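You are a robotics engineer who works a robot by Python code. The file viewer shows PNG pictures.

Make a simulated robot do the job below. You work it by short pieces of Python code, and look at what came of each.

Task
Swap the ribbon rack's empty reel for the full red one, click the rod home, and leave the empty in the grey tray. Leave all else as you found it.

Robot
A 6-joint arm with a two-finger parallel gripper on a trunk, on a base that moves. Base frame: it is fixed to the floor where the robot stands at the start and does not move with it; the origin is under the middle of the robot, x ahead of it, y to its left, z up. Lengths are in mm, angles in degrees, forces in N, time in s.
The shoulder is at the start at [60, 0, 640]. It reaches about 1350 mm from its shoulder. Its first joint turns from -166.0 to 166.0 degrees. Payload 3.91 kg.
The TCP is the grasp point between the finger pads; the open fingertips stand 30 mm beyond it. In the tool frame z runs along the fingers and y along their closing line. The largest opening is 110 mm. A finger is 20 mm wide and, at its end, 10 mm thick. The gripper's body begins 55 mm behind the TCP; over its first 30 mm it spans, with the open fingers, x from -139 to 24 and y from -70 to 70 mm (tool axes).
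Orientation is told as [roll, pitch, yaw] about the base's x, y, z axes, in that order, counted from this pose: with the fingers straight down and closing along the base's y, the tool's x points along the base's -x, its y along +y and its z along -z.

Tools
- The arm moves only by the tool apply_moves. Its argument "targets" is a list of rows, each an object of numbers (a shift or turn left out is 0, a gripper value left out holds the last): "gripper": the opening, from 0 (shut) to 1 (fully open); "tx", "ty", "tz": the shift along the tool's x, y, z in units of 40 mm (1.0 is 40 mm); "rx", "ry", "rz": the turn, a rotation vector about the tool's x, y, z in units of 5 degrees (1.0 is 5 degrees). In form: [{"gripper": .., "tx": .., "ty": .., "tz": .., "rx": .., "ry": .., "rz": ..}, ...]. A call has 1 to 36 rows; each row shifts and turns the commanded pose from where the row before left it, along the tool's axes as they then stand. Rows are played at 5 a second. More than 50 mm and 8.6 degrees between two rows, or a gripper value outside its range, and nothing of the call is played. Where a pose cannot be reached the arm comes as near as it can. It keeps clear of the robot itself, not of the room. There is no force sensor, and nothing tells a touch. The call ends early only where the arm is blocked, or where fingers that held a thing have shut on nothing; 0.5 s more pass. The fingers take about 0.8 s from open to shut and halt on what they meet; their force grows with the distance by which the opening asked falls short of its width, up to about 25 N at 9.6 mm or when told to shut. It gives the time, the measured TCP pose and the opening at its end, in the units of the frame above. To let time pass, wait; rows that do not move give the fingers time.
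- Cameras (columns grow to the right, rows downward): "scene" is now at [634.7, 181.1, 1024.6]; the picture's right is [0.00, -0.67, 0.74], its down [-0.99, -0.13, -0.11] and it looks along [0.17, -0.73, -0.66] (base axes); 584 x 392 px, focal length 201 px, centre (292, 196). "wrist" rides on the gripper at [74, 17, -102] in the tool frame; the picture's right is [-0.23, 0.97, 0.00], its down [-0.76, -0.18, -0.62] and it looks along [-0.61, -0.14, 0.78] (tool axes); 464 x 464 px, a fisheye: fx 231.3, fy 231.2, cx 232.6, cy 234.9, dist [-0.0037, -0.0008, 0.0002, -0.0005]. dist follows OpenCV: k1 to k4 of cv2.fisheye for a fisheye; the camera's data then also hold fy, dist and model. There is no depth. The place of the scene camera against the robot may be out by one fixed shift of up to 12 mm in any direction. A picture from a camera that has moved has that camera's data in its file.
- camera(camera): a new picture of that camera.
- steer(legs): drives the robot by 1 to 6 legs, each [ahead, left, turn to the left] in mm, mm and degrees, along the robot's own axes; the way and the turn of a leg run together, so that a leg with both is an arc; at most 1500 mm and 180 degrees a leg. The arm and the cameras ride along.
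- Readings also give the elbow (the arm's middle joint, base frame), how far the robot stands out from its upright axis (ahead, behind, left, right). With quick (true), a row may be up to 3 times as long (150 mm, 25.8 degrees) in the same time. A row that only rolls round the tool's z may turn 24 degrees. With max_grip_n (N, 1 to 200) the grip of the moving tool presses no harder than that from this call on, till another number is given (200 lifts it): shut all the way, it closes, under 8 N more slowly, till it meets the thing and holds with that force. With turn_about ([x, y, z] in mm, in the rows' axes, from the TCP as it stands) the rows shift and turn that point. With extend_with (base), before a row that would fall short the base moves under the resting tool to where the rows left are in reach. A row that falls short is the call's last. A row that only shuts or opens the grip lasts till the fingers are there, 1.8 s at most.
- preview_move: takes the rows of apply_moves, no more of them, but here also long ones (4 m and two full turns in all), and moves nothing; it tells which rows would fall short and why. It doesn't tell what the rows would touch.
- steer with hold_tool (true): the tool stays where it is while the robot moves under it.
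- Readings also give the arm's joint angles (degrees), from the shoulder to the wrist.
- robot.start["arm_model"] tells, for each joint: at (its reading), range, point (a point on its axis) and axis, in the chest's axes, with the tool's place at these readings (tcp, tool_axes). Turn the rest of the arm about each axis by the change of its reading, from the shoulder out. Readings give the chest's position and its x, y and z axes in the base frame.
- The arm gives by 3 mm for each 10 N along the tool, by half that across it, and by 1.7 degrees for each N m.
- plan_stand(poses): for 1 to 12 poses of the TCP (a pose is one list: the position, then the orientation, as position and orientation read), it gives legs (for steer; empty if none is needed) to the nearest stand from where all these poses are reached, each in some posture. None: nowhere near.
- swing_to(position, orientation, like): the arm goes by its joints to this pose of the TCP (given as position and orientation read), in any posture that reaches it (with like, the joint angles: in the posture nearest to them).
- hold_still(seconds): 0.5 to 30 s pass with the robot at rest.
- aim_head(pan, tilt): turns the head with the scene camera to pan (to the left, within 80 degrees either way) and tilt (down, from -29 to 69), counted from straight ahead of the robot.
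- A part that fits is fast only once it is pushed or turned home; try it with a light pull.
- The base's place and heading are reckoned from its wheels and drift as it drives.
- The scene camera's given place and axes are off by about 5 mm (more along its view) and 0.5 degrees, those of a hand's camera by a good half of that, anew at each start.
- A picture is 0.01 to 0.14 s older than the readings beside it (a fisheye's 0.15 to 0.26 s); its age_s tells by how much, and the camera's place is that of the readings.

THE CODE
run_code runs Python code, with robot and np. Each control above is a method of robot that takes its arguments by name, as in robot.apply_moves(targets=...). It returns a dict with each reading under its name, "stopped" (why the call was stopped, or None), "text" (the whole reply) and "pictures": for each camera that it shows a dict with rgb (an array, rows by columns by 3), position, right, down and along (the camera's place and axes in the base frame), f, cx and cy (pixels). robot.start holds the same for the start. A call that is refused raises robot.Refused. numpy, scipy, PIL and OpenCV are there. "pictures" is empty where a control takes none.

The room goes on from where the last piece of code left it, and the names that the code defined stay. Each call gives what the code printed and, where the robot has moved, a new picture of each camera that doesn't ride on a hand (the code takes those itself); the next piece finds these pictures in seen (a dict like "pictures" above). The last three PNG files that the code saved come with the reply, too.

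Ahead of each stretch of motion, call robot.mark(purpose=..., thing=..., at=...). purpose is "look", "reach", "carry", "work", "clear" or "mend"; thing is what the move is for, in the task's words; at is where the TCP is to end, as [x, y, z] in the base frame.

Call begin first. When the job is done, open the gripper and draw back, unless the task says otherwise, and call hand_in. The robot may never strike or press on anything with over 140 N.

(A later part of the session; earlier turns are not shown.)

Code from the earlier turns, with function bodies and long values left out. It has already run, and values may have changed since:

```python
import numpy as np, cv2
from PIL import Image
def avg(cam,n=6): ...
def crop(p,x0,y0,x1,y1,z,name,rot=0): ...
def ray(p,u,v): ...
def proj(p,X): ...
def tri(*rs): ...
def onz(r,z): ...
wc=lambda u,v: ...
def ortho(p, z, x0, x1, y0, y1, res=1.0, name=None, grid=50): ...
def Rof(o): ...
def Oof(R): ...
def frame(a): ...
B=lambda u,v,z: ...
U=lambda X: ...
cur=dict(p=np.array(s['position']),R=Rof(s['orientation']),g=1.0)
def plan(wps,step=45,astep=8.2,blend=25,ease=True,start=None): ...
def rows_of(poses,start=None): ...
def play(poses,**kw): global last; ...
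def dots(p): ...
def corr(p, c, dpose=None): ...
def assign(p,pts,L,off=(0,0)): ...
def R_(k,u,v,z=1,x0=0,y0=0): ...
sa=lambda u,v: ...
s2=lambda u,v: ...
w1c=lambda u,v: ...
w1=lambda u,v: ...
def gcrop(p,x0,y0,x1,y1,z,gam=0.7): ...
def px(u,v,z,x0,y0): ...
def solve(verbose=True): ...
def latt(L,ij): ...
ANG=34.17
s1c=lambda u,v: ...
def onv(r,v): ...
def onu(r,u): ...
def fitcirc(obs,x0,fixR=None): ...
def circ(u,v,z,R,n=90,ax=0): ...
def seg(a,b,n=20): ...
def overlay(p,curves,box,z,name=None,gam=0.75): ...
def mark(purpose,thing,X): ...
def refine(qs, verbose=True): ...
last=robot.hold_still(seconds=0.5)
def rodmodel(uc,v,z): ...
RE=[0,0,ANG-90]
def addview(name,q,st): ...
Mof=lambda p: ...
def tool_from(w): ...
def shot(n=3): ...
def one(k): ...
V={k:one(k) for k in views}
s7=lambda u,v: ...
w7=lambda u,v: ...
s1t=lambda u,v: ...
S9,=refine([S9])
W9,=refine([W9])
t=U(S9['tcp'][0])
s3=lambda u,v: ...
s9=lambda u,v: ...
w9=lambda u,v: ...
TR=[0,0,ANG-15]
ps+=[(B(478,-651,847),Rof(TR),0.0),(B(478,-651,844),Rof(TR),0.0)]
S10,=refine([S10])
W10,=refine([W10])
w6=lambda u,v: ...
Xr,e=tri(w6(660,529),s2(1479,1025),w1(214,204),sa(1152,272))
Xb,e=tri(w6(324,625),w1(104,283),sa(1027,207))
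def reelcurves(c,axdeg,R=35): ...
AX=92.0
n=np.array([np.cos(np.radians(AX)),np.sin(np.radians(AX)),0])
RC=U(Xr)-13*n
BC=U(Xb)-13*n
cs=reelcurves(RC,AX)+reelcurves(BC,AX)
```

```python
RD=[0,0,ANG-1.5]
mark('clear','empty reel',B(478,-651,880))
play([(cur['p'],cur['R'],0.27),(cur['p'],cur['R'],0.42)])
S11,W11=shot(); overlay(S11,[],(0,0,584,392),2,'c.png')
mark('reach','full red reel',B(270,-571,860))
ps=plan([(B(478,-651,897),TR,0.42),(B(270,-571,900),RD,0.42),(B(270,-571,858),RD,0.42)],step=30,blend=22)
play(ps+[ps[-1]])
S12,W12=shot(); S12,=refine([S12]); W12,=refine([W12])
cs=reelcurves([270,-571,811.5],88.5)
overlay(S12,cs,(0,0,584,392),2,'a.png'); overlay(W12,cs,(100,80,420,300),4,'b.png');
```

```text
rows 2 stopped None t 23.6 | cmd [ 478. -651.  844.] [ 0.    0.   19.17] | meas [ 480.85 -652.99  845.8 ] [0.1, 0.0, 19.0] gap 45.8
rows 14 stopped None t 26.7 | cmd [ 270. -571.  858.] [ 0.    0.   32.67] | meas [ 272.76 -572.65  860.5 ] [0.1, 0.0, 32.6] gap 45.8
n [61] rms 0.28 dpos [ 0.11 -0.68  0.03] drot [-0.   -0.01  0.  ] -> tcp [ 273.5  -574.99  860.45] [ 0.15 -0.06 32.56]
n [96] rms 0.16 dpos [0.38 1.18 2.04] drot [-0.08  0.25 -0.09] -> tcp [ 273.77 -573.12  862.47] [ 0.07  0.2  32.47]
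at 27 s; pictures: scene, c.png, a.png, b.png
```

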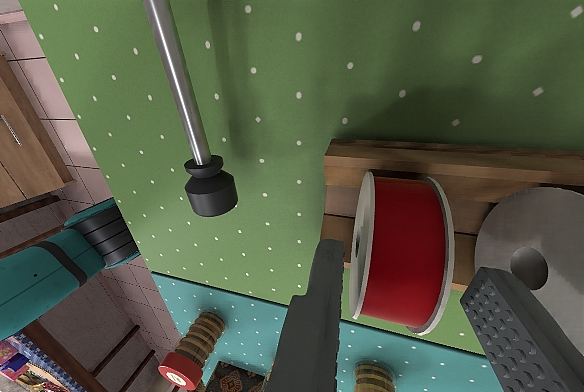

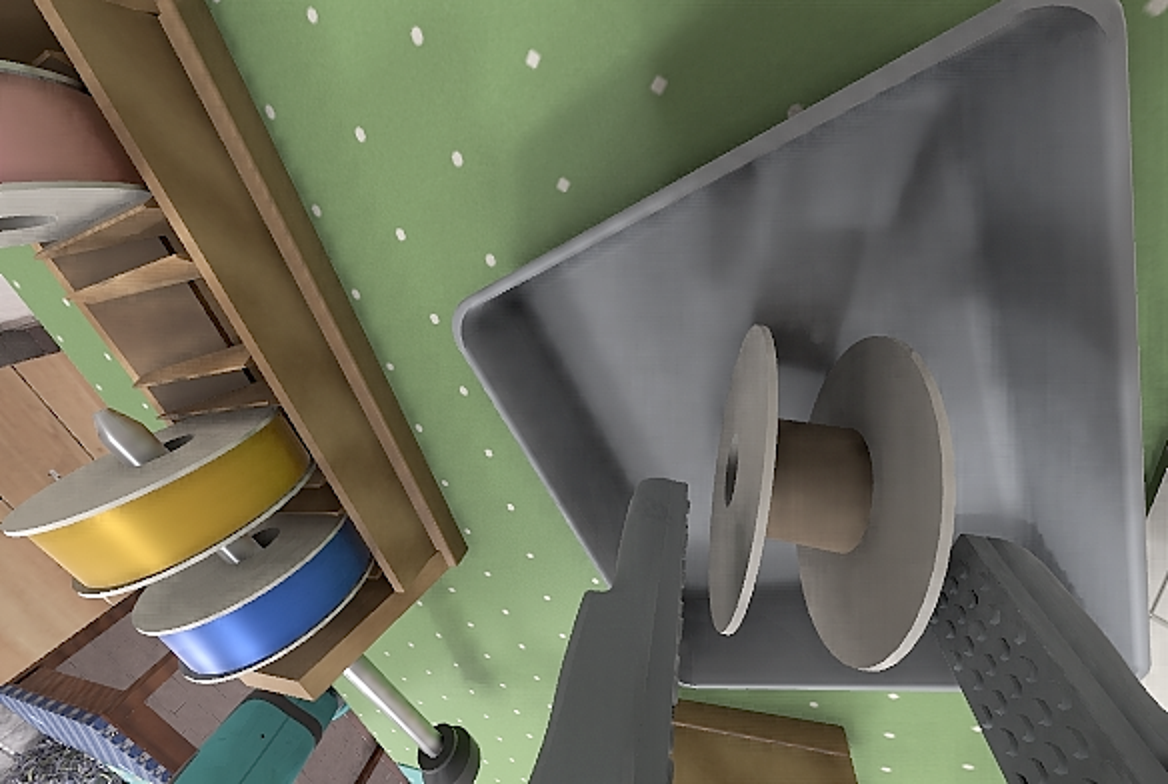

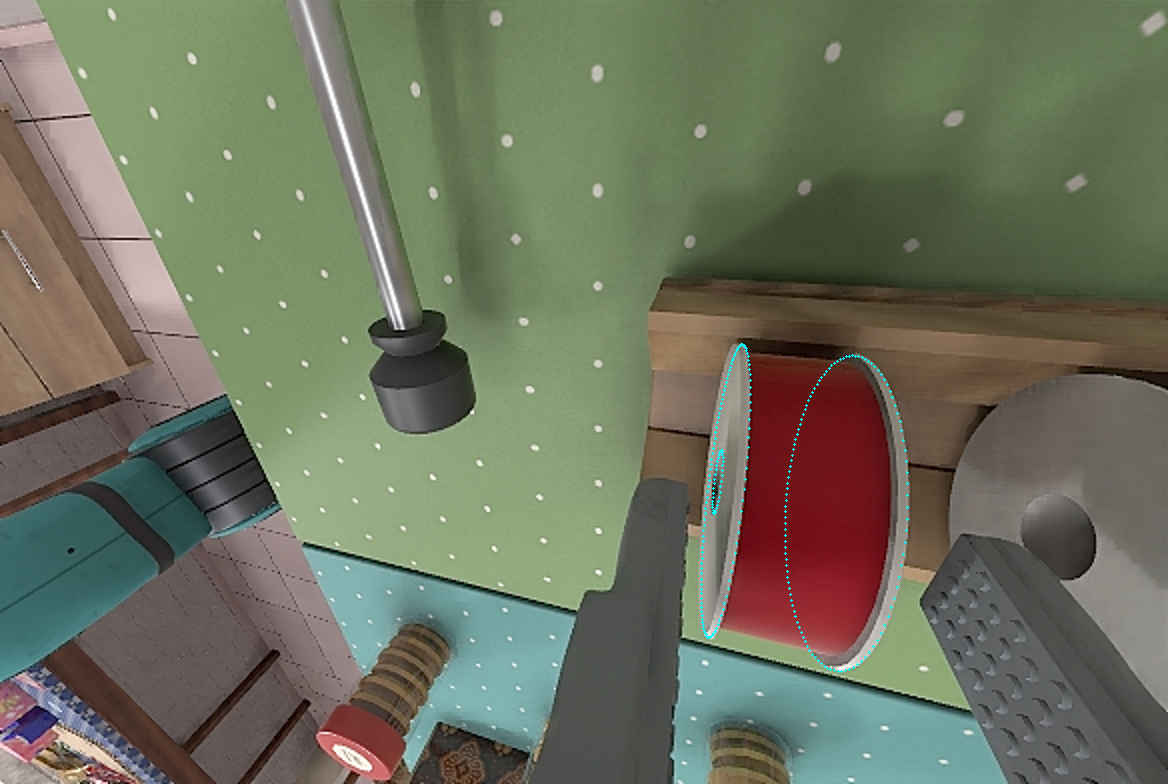

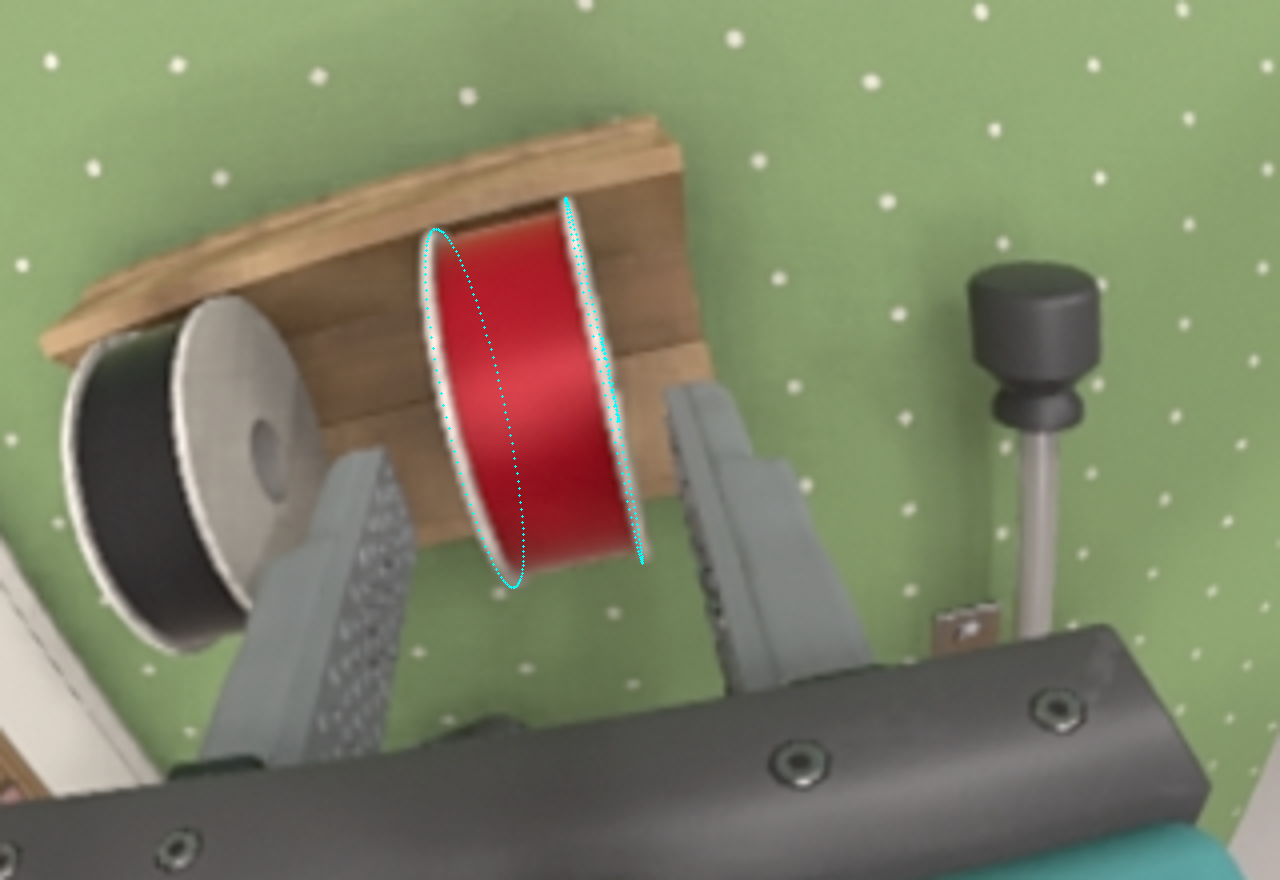

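```python
mark('carry','full red reel',B(550,-465,860))
p=B(267.2,-568.5,858)
play([(p,Rof(RD),0.33),(p,Rof(RD),0.0)],max_grip_n=20)
if 21<last['finger_gap']<29:
    ps=plan([(B(268,-568,905),RD,0.0),(B(310,-553,957),[0,0,ANG-18],0.0),(B(549,-464,957),RE,0.0),(B(549,-464,915),RE,0.0)],step=30,blend=22)
    print(robot.preview_move(targets=rows_of(ps))['text'])
    play(ps+[ps[-1]])
S13,W13=shot(); S13,=refine([S13]); W13,=refine([W13])
t=(U(S13['tcp'][0])+U(W13['tcp'][0]))/2; t[2]=U(S13['tcp'][0])[2]; print(t)
cs=[circ(t[0]+d,t[1],t[2]-49,35,120) for d in (-12.2,12.2)]
overlay(S13,cs,(230,80,530,350),4,'a.png'); overlay(W13,cs,(130,80,380,290),5,'b.png');
```

```text
rows 2 stopped None t 28.1 | cmd [ 267.2 -568.5  858. ] [ 0.    0.   32.67] | meas [ 267.23 -570.83  861.3 ] [0.0, 0.0, 32.6] gap 25.3
every row is in reach
rows 17 stopped stopped in row 4: the held thing left the tool; the commanded pose is now the measured one t 29.5 | cmd [ 549. -464.  915.] [  0.     0.   -55.83] | meas [ 299.47 -558.75  944.6 ] [0.0, 0.1, 20.3] gap 0.0
t: 29.5
position: [561.6, -294.1, 944.6]
orientation: [0.0, 0.1, 20.3]
finger_gap: 0.0
joint angles: [30.4, -1.0, 0.0, 104.4, -0.1, 76.6, -50.7]
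elbow: [90.3, -16.6, 1234.1]
joints allow a turn about the tool's z of: [220.0, -120.0]
robot x, y, heading: [-1.0, 2.8, 0.2]
stands out: [675.0, 305.0, 305.0, 357.0]
chest position: [62.2, -0.7, 639.2]
chest axes: [[1.0, 0.0, -0.0027], [0.0, 1.0, 0.001], [0.0027, -0.001, 1.0]]
head pan, tilt: [14.9, 27.9]
stopped in row 4: the held thing left the tool; the commanded pose is now the measured one
n [94] rms 0.19 dpos [-0.19 -0.51 -0.01] drot [0.   0.02 0.01] -> tcp [ 301.19 -558.95  944.14] [ 0.03  0.13 20.32]
n [124] rms 0.15 dpos [-0.48 -0.33 -0.45] drot [-0.05  0.21  0.15] -> tcp [ 300.9  -558.76  943.7 ] [-0.07  0.3  20.46]
[ 301.05 -558.85  944.14]
at 30 s; pictures: scene, a.png, b.png
```

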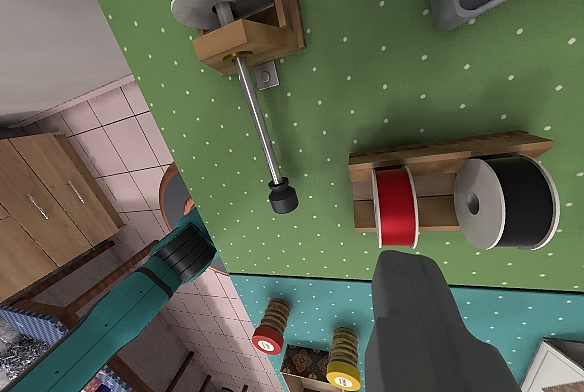

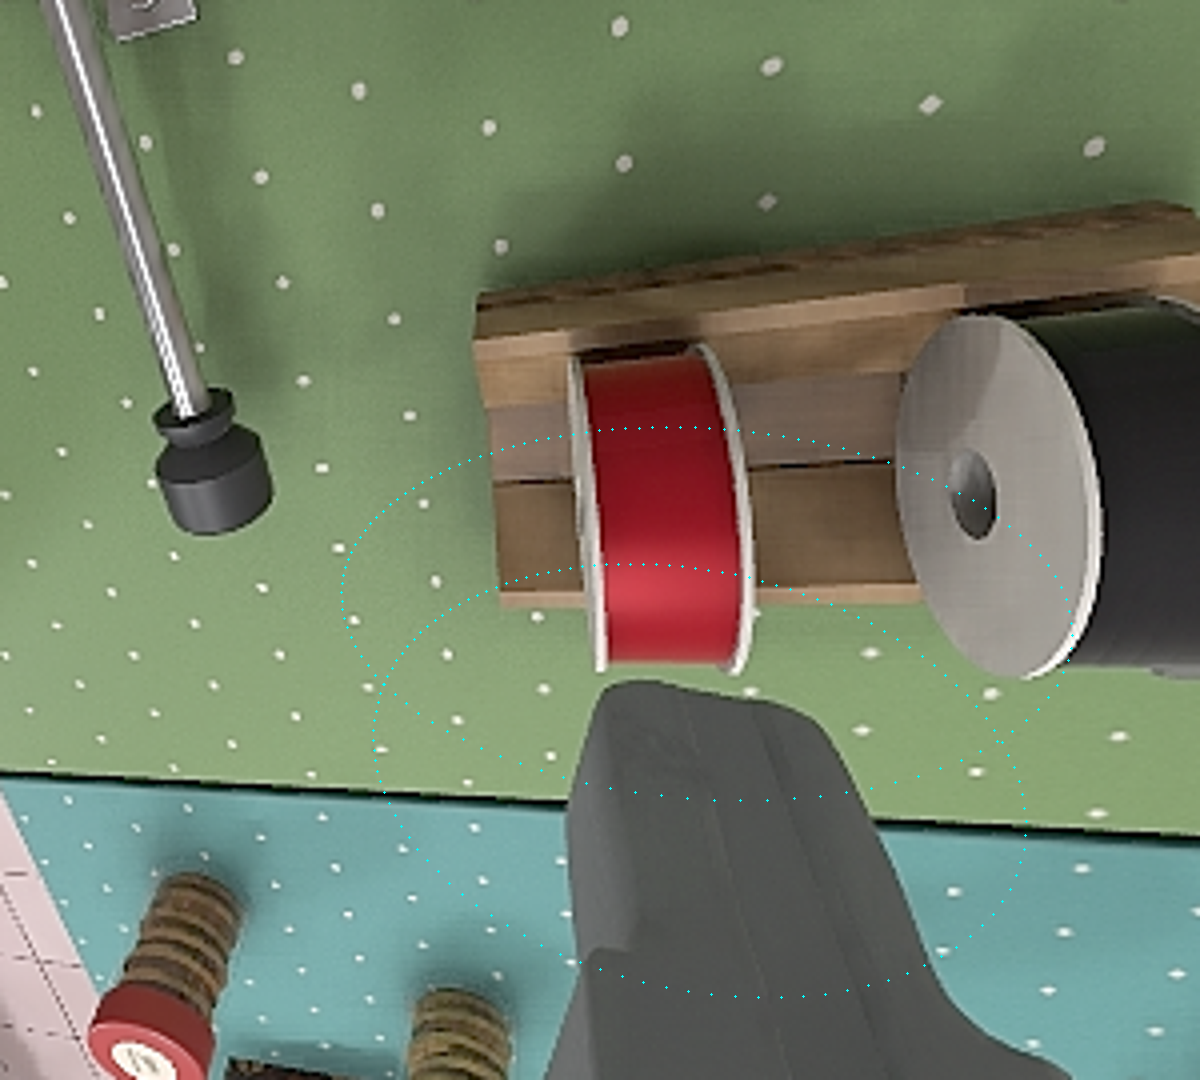

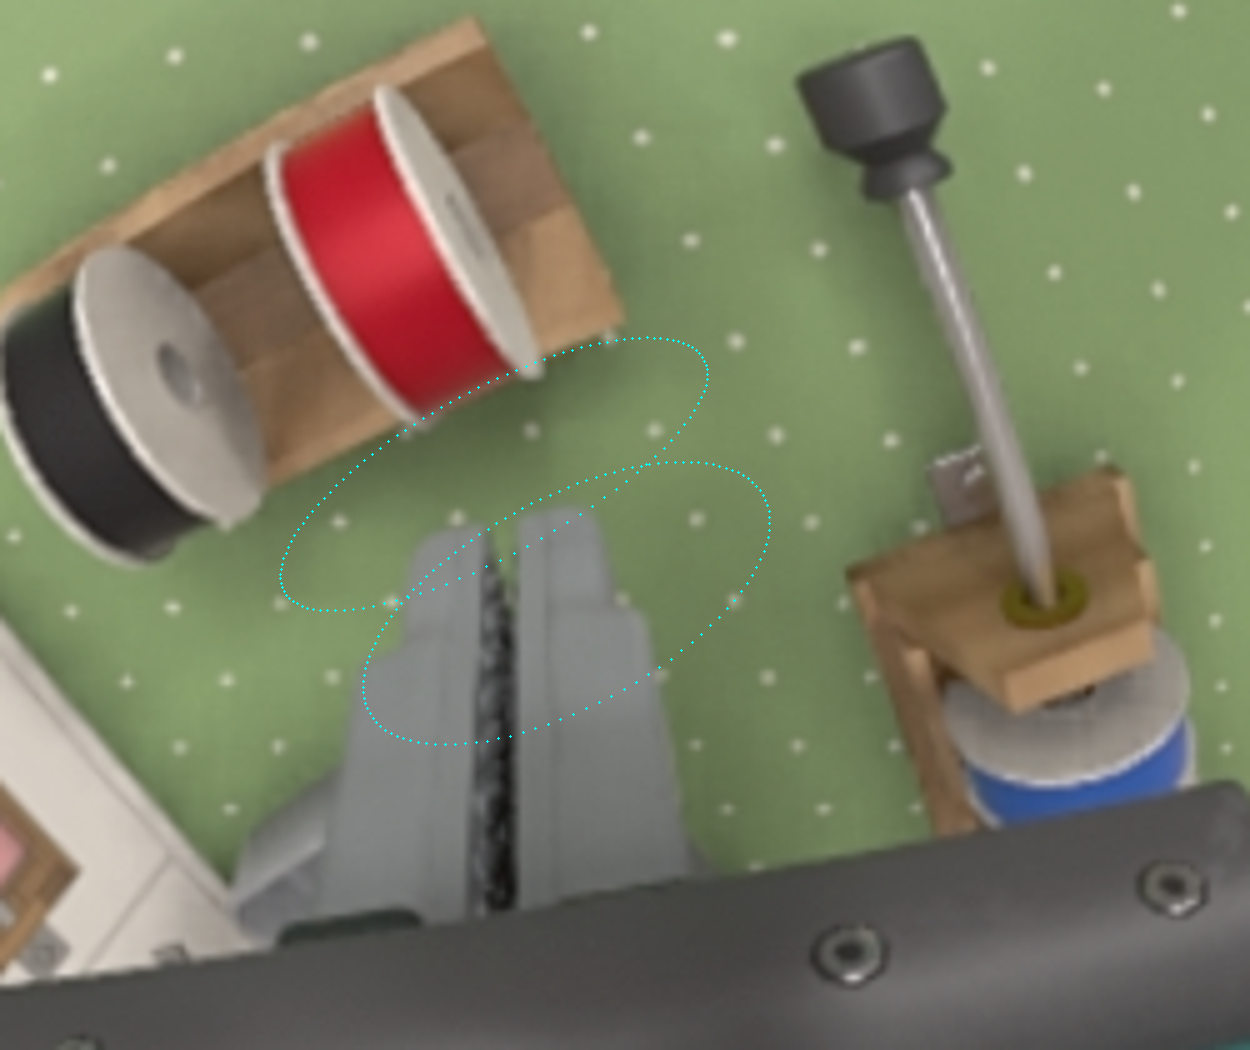

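```python
cur.update(p=np.array(last['position']),R=Rof(last['orientation']),g=0.0)
_play=play
def play(poses,**kw):
    r=_play(poses,**kw)
    if r['stopped']: cur.update(p=np.array(r['position']),R=Rof(r['orientation']))
    return r
S13,W13=shot(); S13,=refine([S13]); W13,=refine([W13])
cs=reelcurves([270,-571,811.5],88.5)+reelcurves([268.5,-638.5,812.5],88.5)+[seg([231,-536.2,759.4],[310,-538,759.4]),seg([310,-538,759.4],[306,-678,759.4])]
overlay(S13,cs,(330,110,584,270),6,'a.png'); overlay(W13,cs,(110,70,280,210),8,'b.png');
Image.fromarray(gcrop(S12,310,130,584,350,6,0.6)).save('c.png')
```

```text
n [94] rms 0.19 dpos [-0.19 -0.51 -0.01] drot [0.   0.02 0.01] -> tcp [ 301.19 -558.95  944.14] [ 0.03  0.13 20.32]
n [124] rms 0.15 dpos [-0.5  -0.32 -0.45] drot [-0.05  0.21  0.15] -> tcp [ 300.88 -558.76  943.7 ] [-0.07  0.3  20.46]
at 30 s; pictures: a.png, b.png, c.png
```

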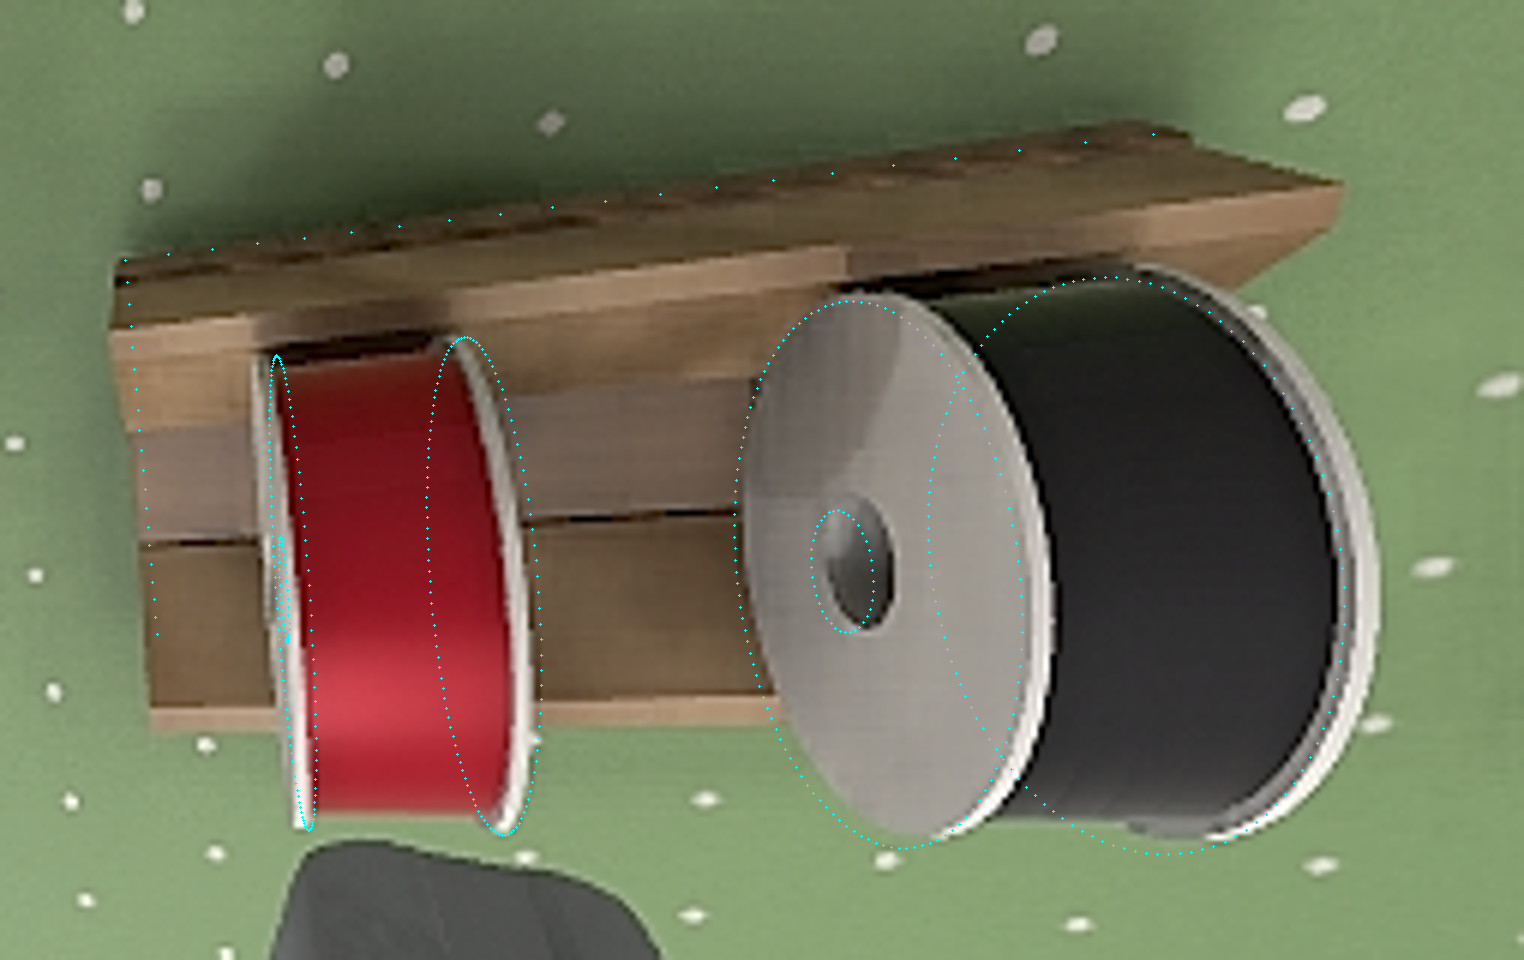

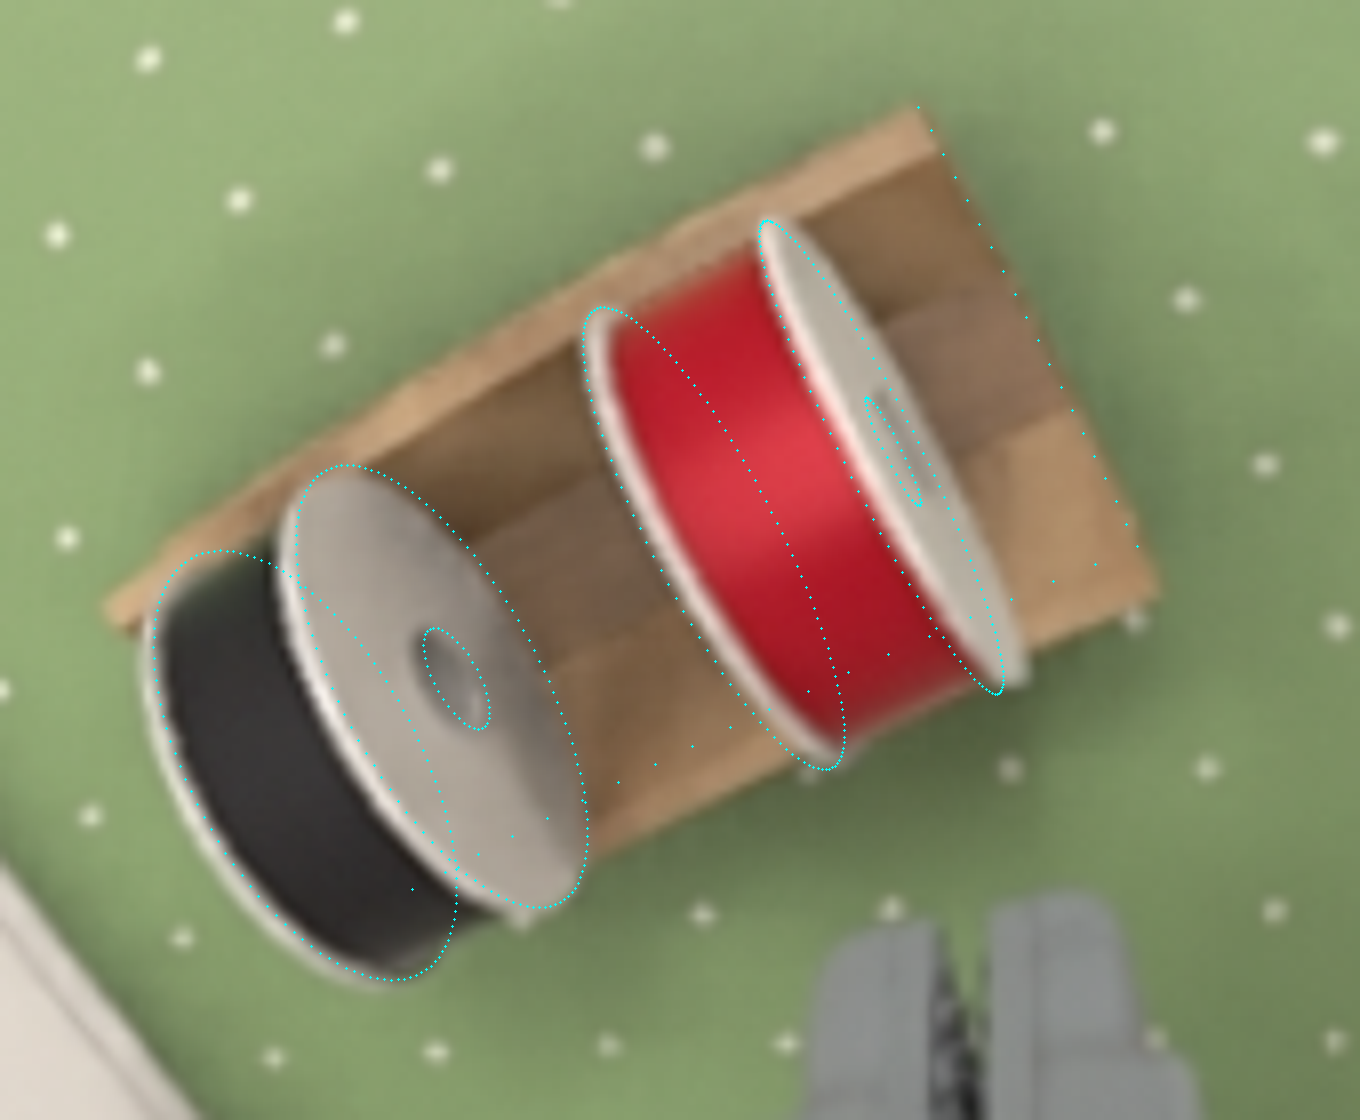

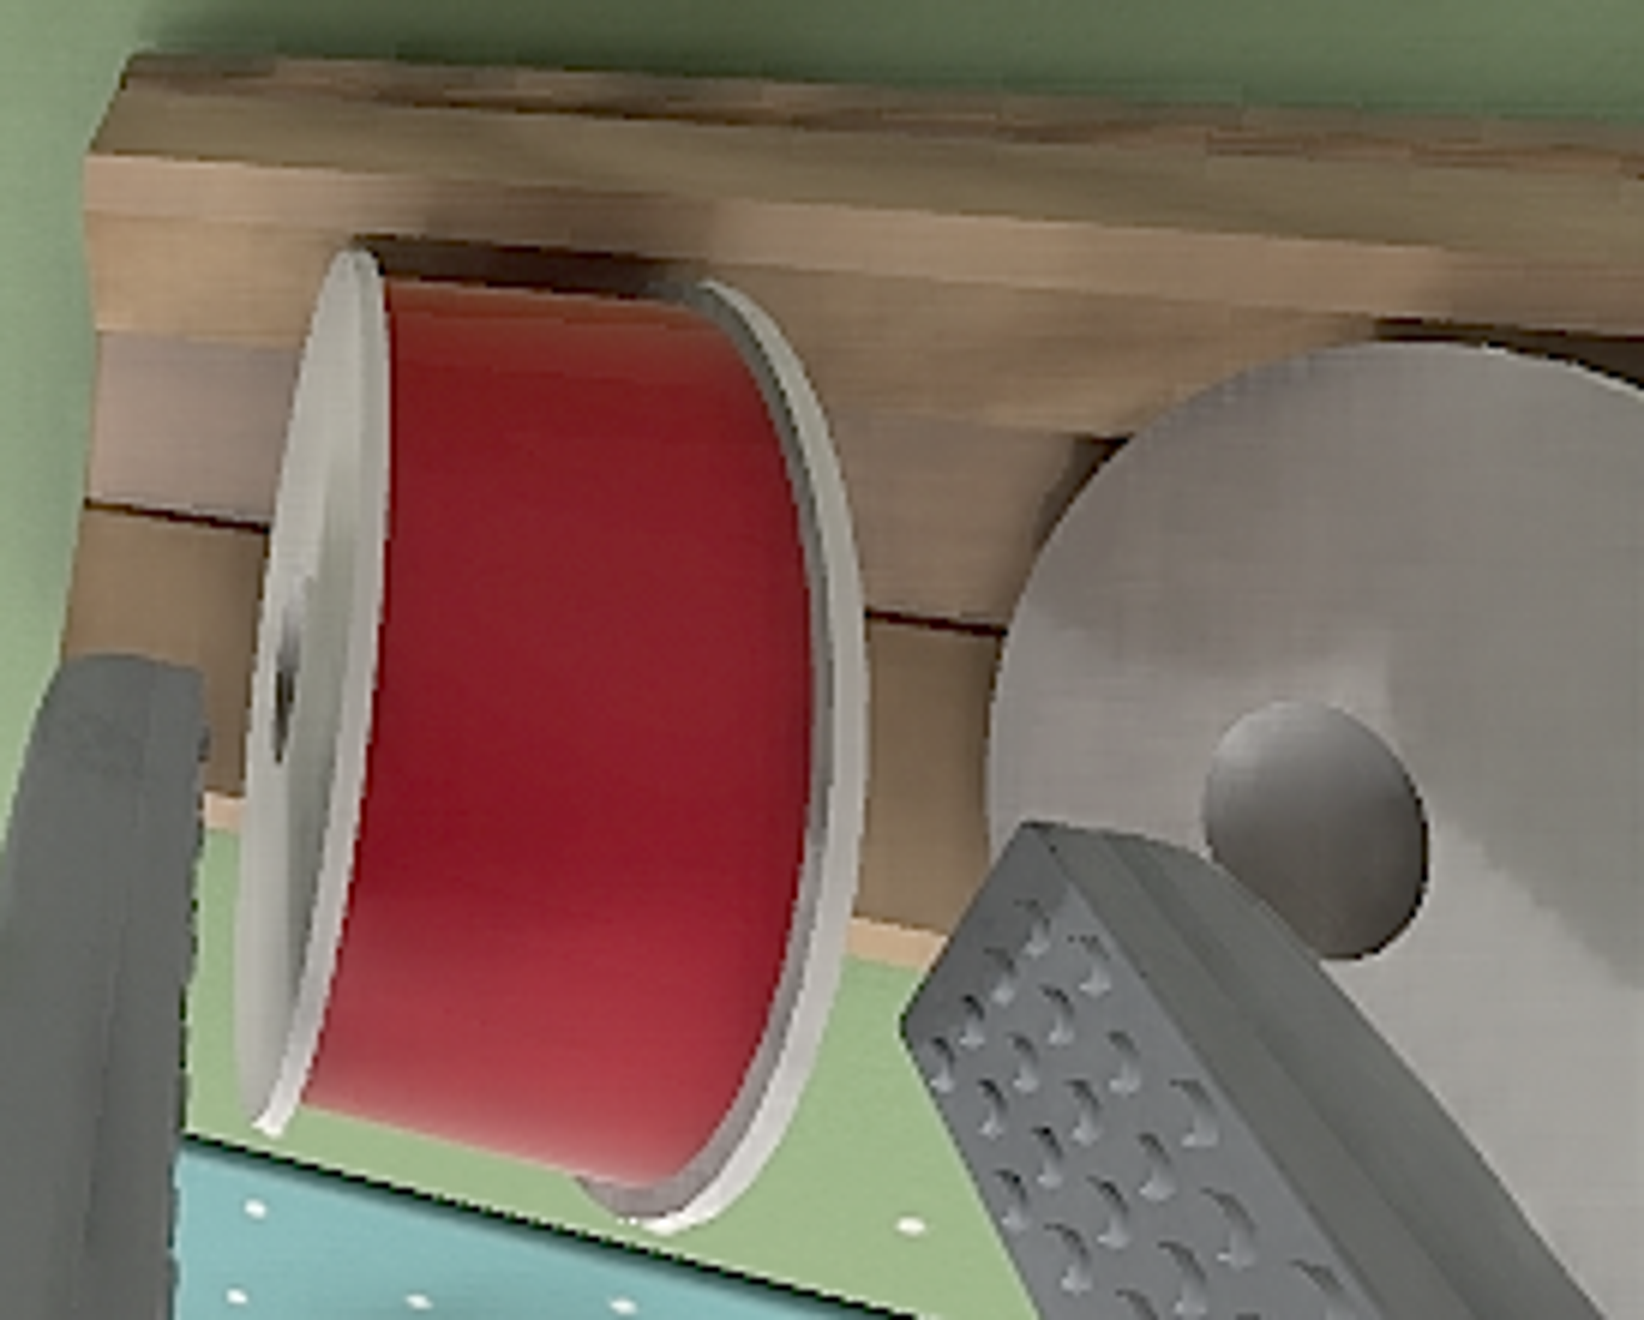

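```python
mark('mend','full red reel',B(287,-570,836))
ps=plan([(B(286,-569.5,900),RD,0.42),(B(285.5,-569.5,834),RD,0.42)],step=20,blend=15)
play(ps+[ps[-1]],max_grip_n=200)
S14,W14=shot(); S14,=refine([S14]); W14,=refine([W14])
cs=reelcurves([270,-569.5,811.5],88.5)
overlay(S14,cs,(0,0,584,392),2,'a.png'); overlay(W14,cs,(100,50,420,300),4,'b.png');
```

```text
rows 9 stopped None t 31.6 | cmd [ 285.5 -569.5  834. ] [ 0.    0.   32.67] | meas [ 285.72 -568.51  835.5 ] [-0.1, 0.3, 32.7] gap 45.7
n [57] rms 0.29 dpos [ 0.15 -0.47  0.32] drot [-0.08 -0.06 -0.  ] -> tcp [ 286.73 -567.74  834.95] [-0.06  0.15 32.72]
n [83] rms 0.18 dpos [-0.76 -1.38  1.45] drot [-0.08  0.26 -0.13] -> tcp [ 285.82 -568.65  836.08] [-0.08  0.47 32.59]
at 32 s; pictures: scene, a.png, b.png
```

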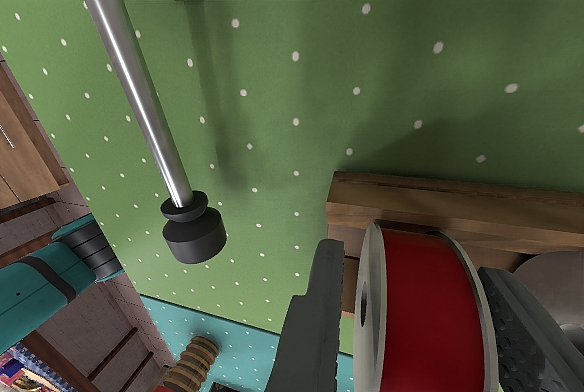

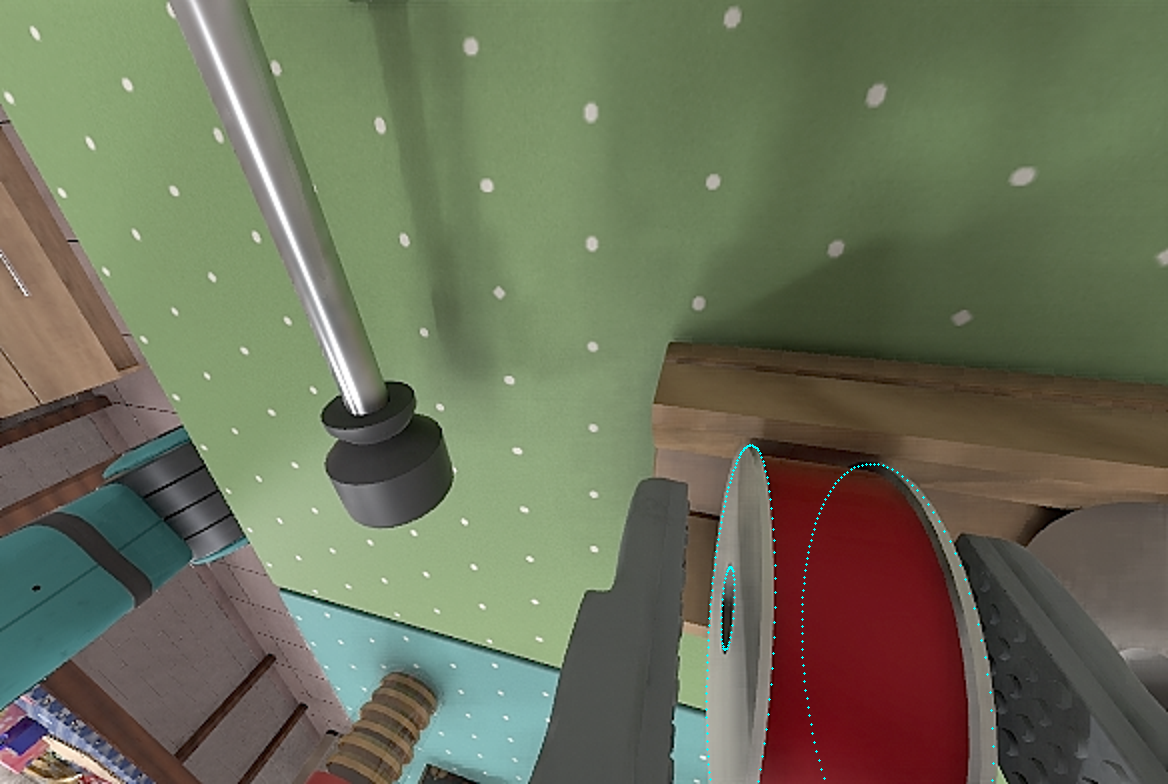

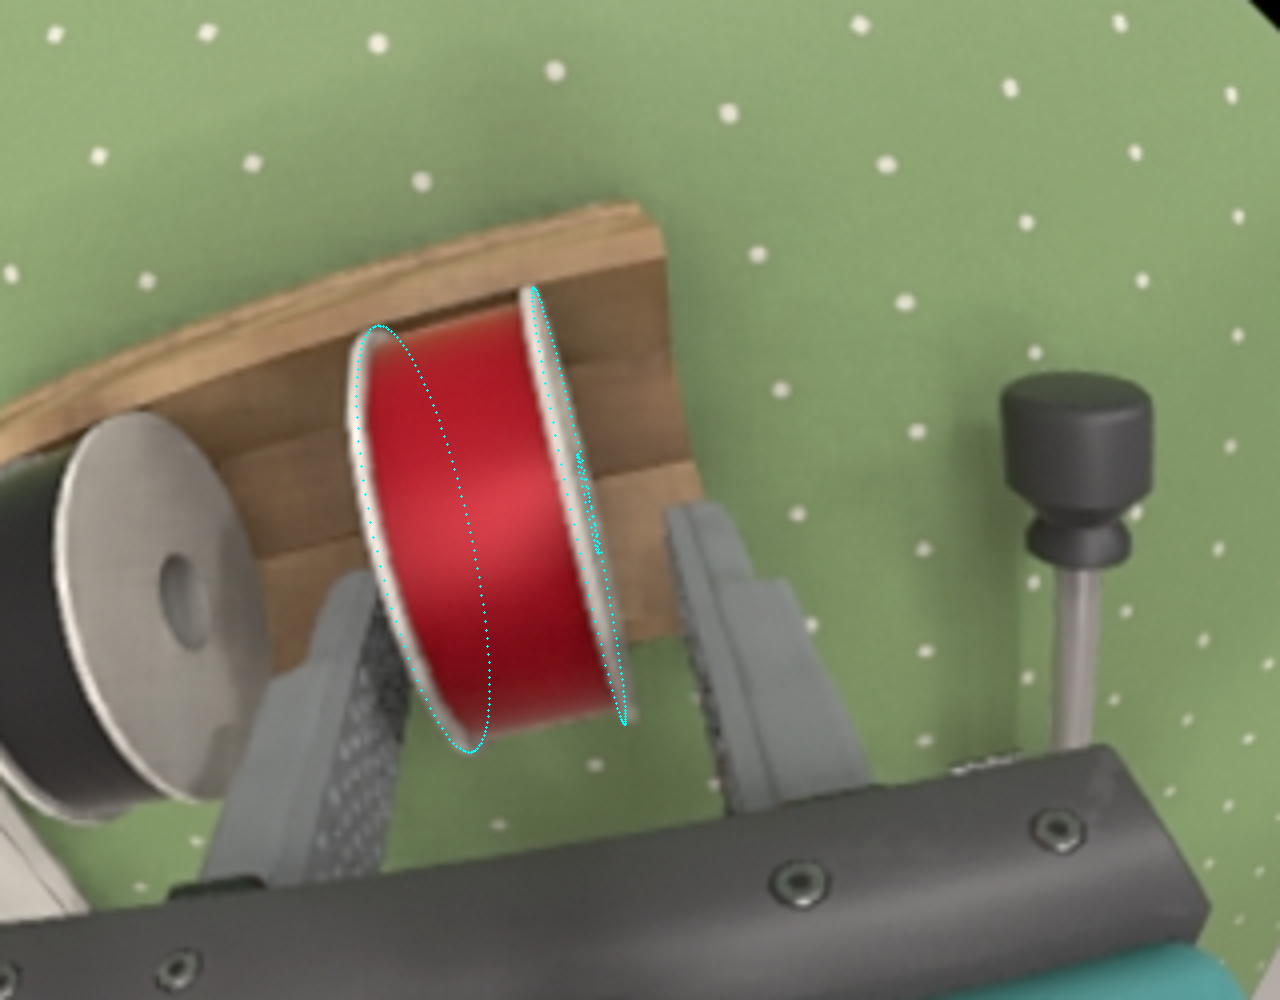

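```python
p=B(286.7,-570.5,834)
play([(p,Rof(RD),0.33),(p,Rof(RD),0.0)])
mark('carry','full red reel',B(550,-483,835))
if 21<last['finger_gap']<29:
    play([(B(286.7,-570.5,834+d),Rof(RD),0.0) for d in (3,9,18,28,35)])
S15,W15=shot(); S15,=refine([S15]); W15,=refine([W15])
overlay(W15,[],(100,50,420,300),4,'b.png');
```

```text
rows 2 stopped None t 32.2 | cmd [ 286.7 -570.5  834. ] [ 0.    0.   32.67] | meas [ 285.68 -569.82  835.  ] [0.2, 0.2, 32.7] gap 25.8
rows 5 stopped None t 33.7 | cmd [ 286.7 -570.5  869. ] [ 0.    0.   32.67] | meas [ 286.47 -570.96  869.  ] [0.1, 0.1, 32.7] gap 25.8
n [67] rms 0.8 dpos [ 0.16 -0.58  0.04] drot [-0.01 -0.01 -0.  ] -> tcp [ 287.28 -572.36  868.21] [ 0.1   0.14 32.77]
n [101] rms 0.18 dpos [ 1.13  0.77 -0.81] drot [-0.22  0.27 -0.14] -> tcp [ 288.25 -571.01  867.37] [-0.11  0.41 32.63]
at 34 s; pictures: scene, b.png
```

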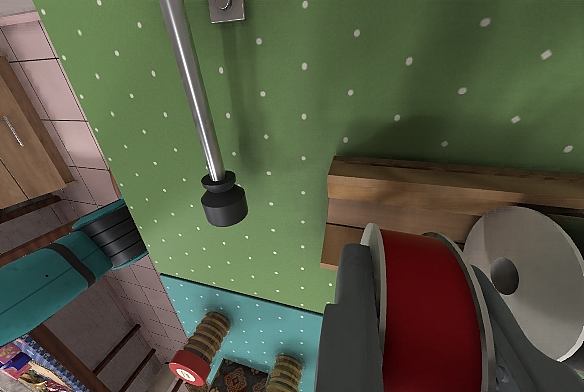

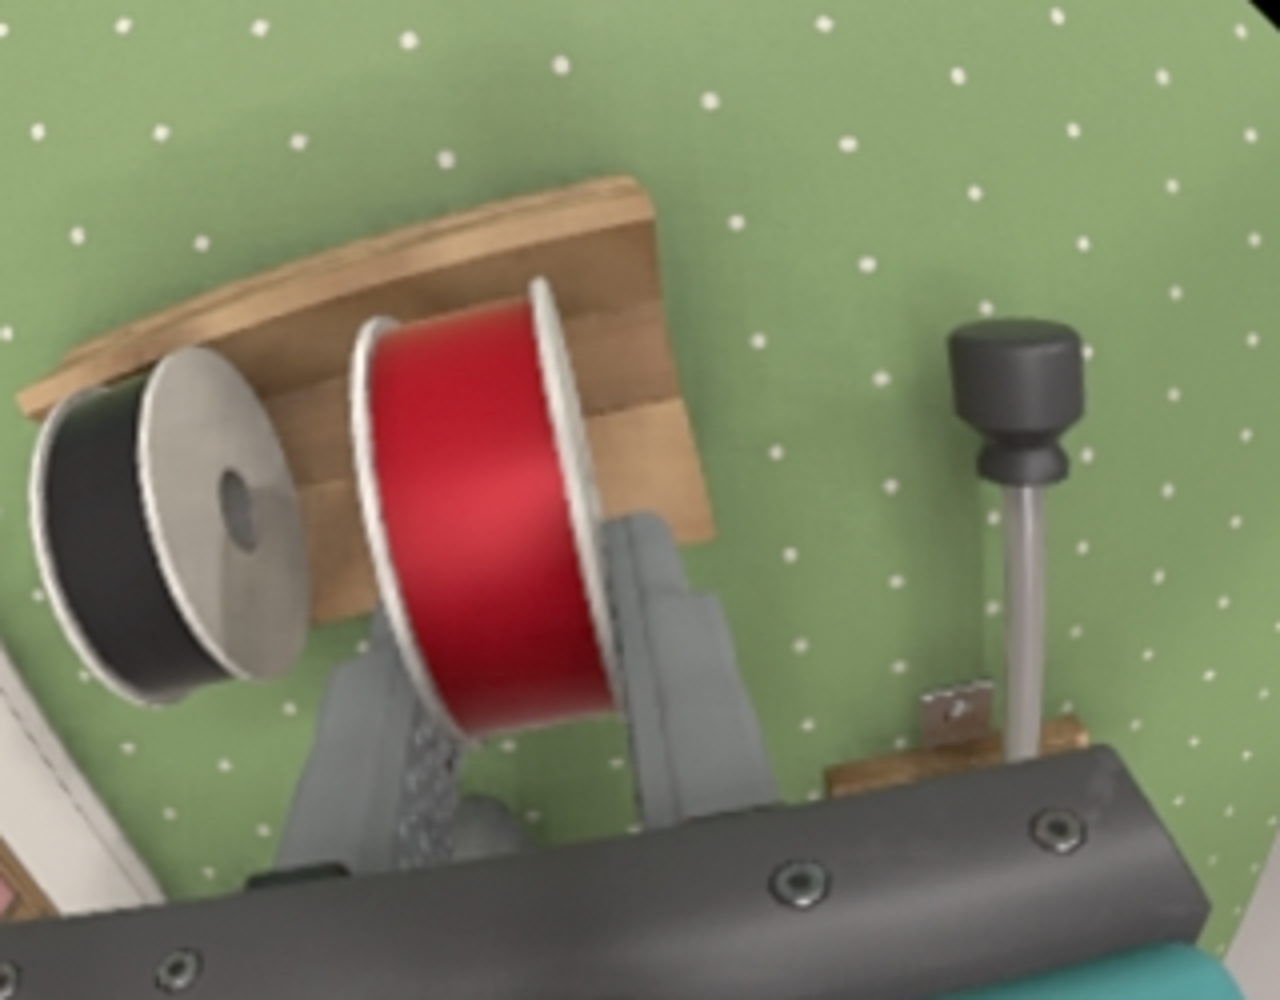

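```python
ps=plan([(B(305,-563,930),[0,0,ANG-14],0.0),(B(549.5,-482,930),RE,0.0),(B(549.5,-482,893),RE,0.0)],step=28,blend=22)
print(robot.preview_move(targets=rows_of(ps))['text'])
play(ps+[ps[-1]])
S16,W16=shot(); S16,=refine([S16]); W16,=refine([W16])
t=(U(S16['tcp'][0])+U(W16['tcp'][0]))/2; t[2]=U(S16['tcp'][0])[2]; print(t)
cs=[circ(t[0]+d,t[1]+17.5,t[2]-23.5,35,120) for d in (-12.2,12.2)]
overlay(S16,cs,(230,80,584,392),4,'a.png'); overlay(W16,cs,(130,80,380,290),5,'b.png');
```

```text
every row is in reach
rows 16 stopped None t 37.2 | cmd [ 549.5 -482.   893. ] [  0.     0.   -55.83] | meas [ 549.08 -481.63  894.  ] [-0.1, 0.0, -55.7] gap 25.8
n [20] rms 0.13 dpos [0.31 1.74 0.33] drot [-0.01 -0.   -0.02] -> tcp [ 550.4  -480.37  893.68] [  0.07   0.   -55.74]
n [99] rms 0.14 dpos [-0.24 -0.59  1.87] drot [ 0.29  0.08 -0.06] -> tcp [ 549.85 -482.7   895.22] [ -0.01   0.31 -55.79]
[ 550.12 -481.54  893.68]
at 37 s; pictures: scene, a.png, b.png
```

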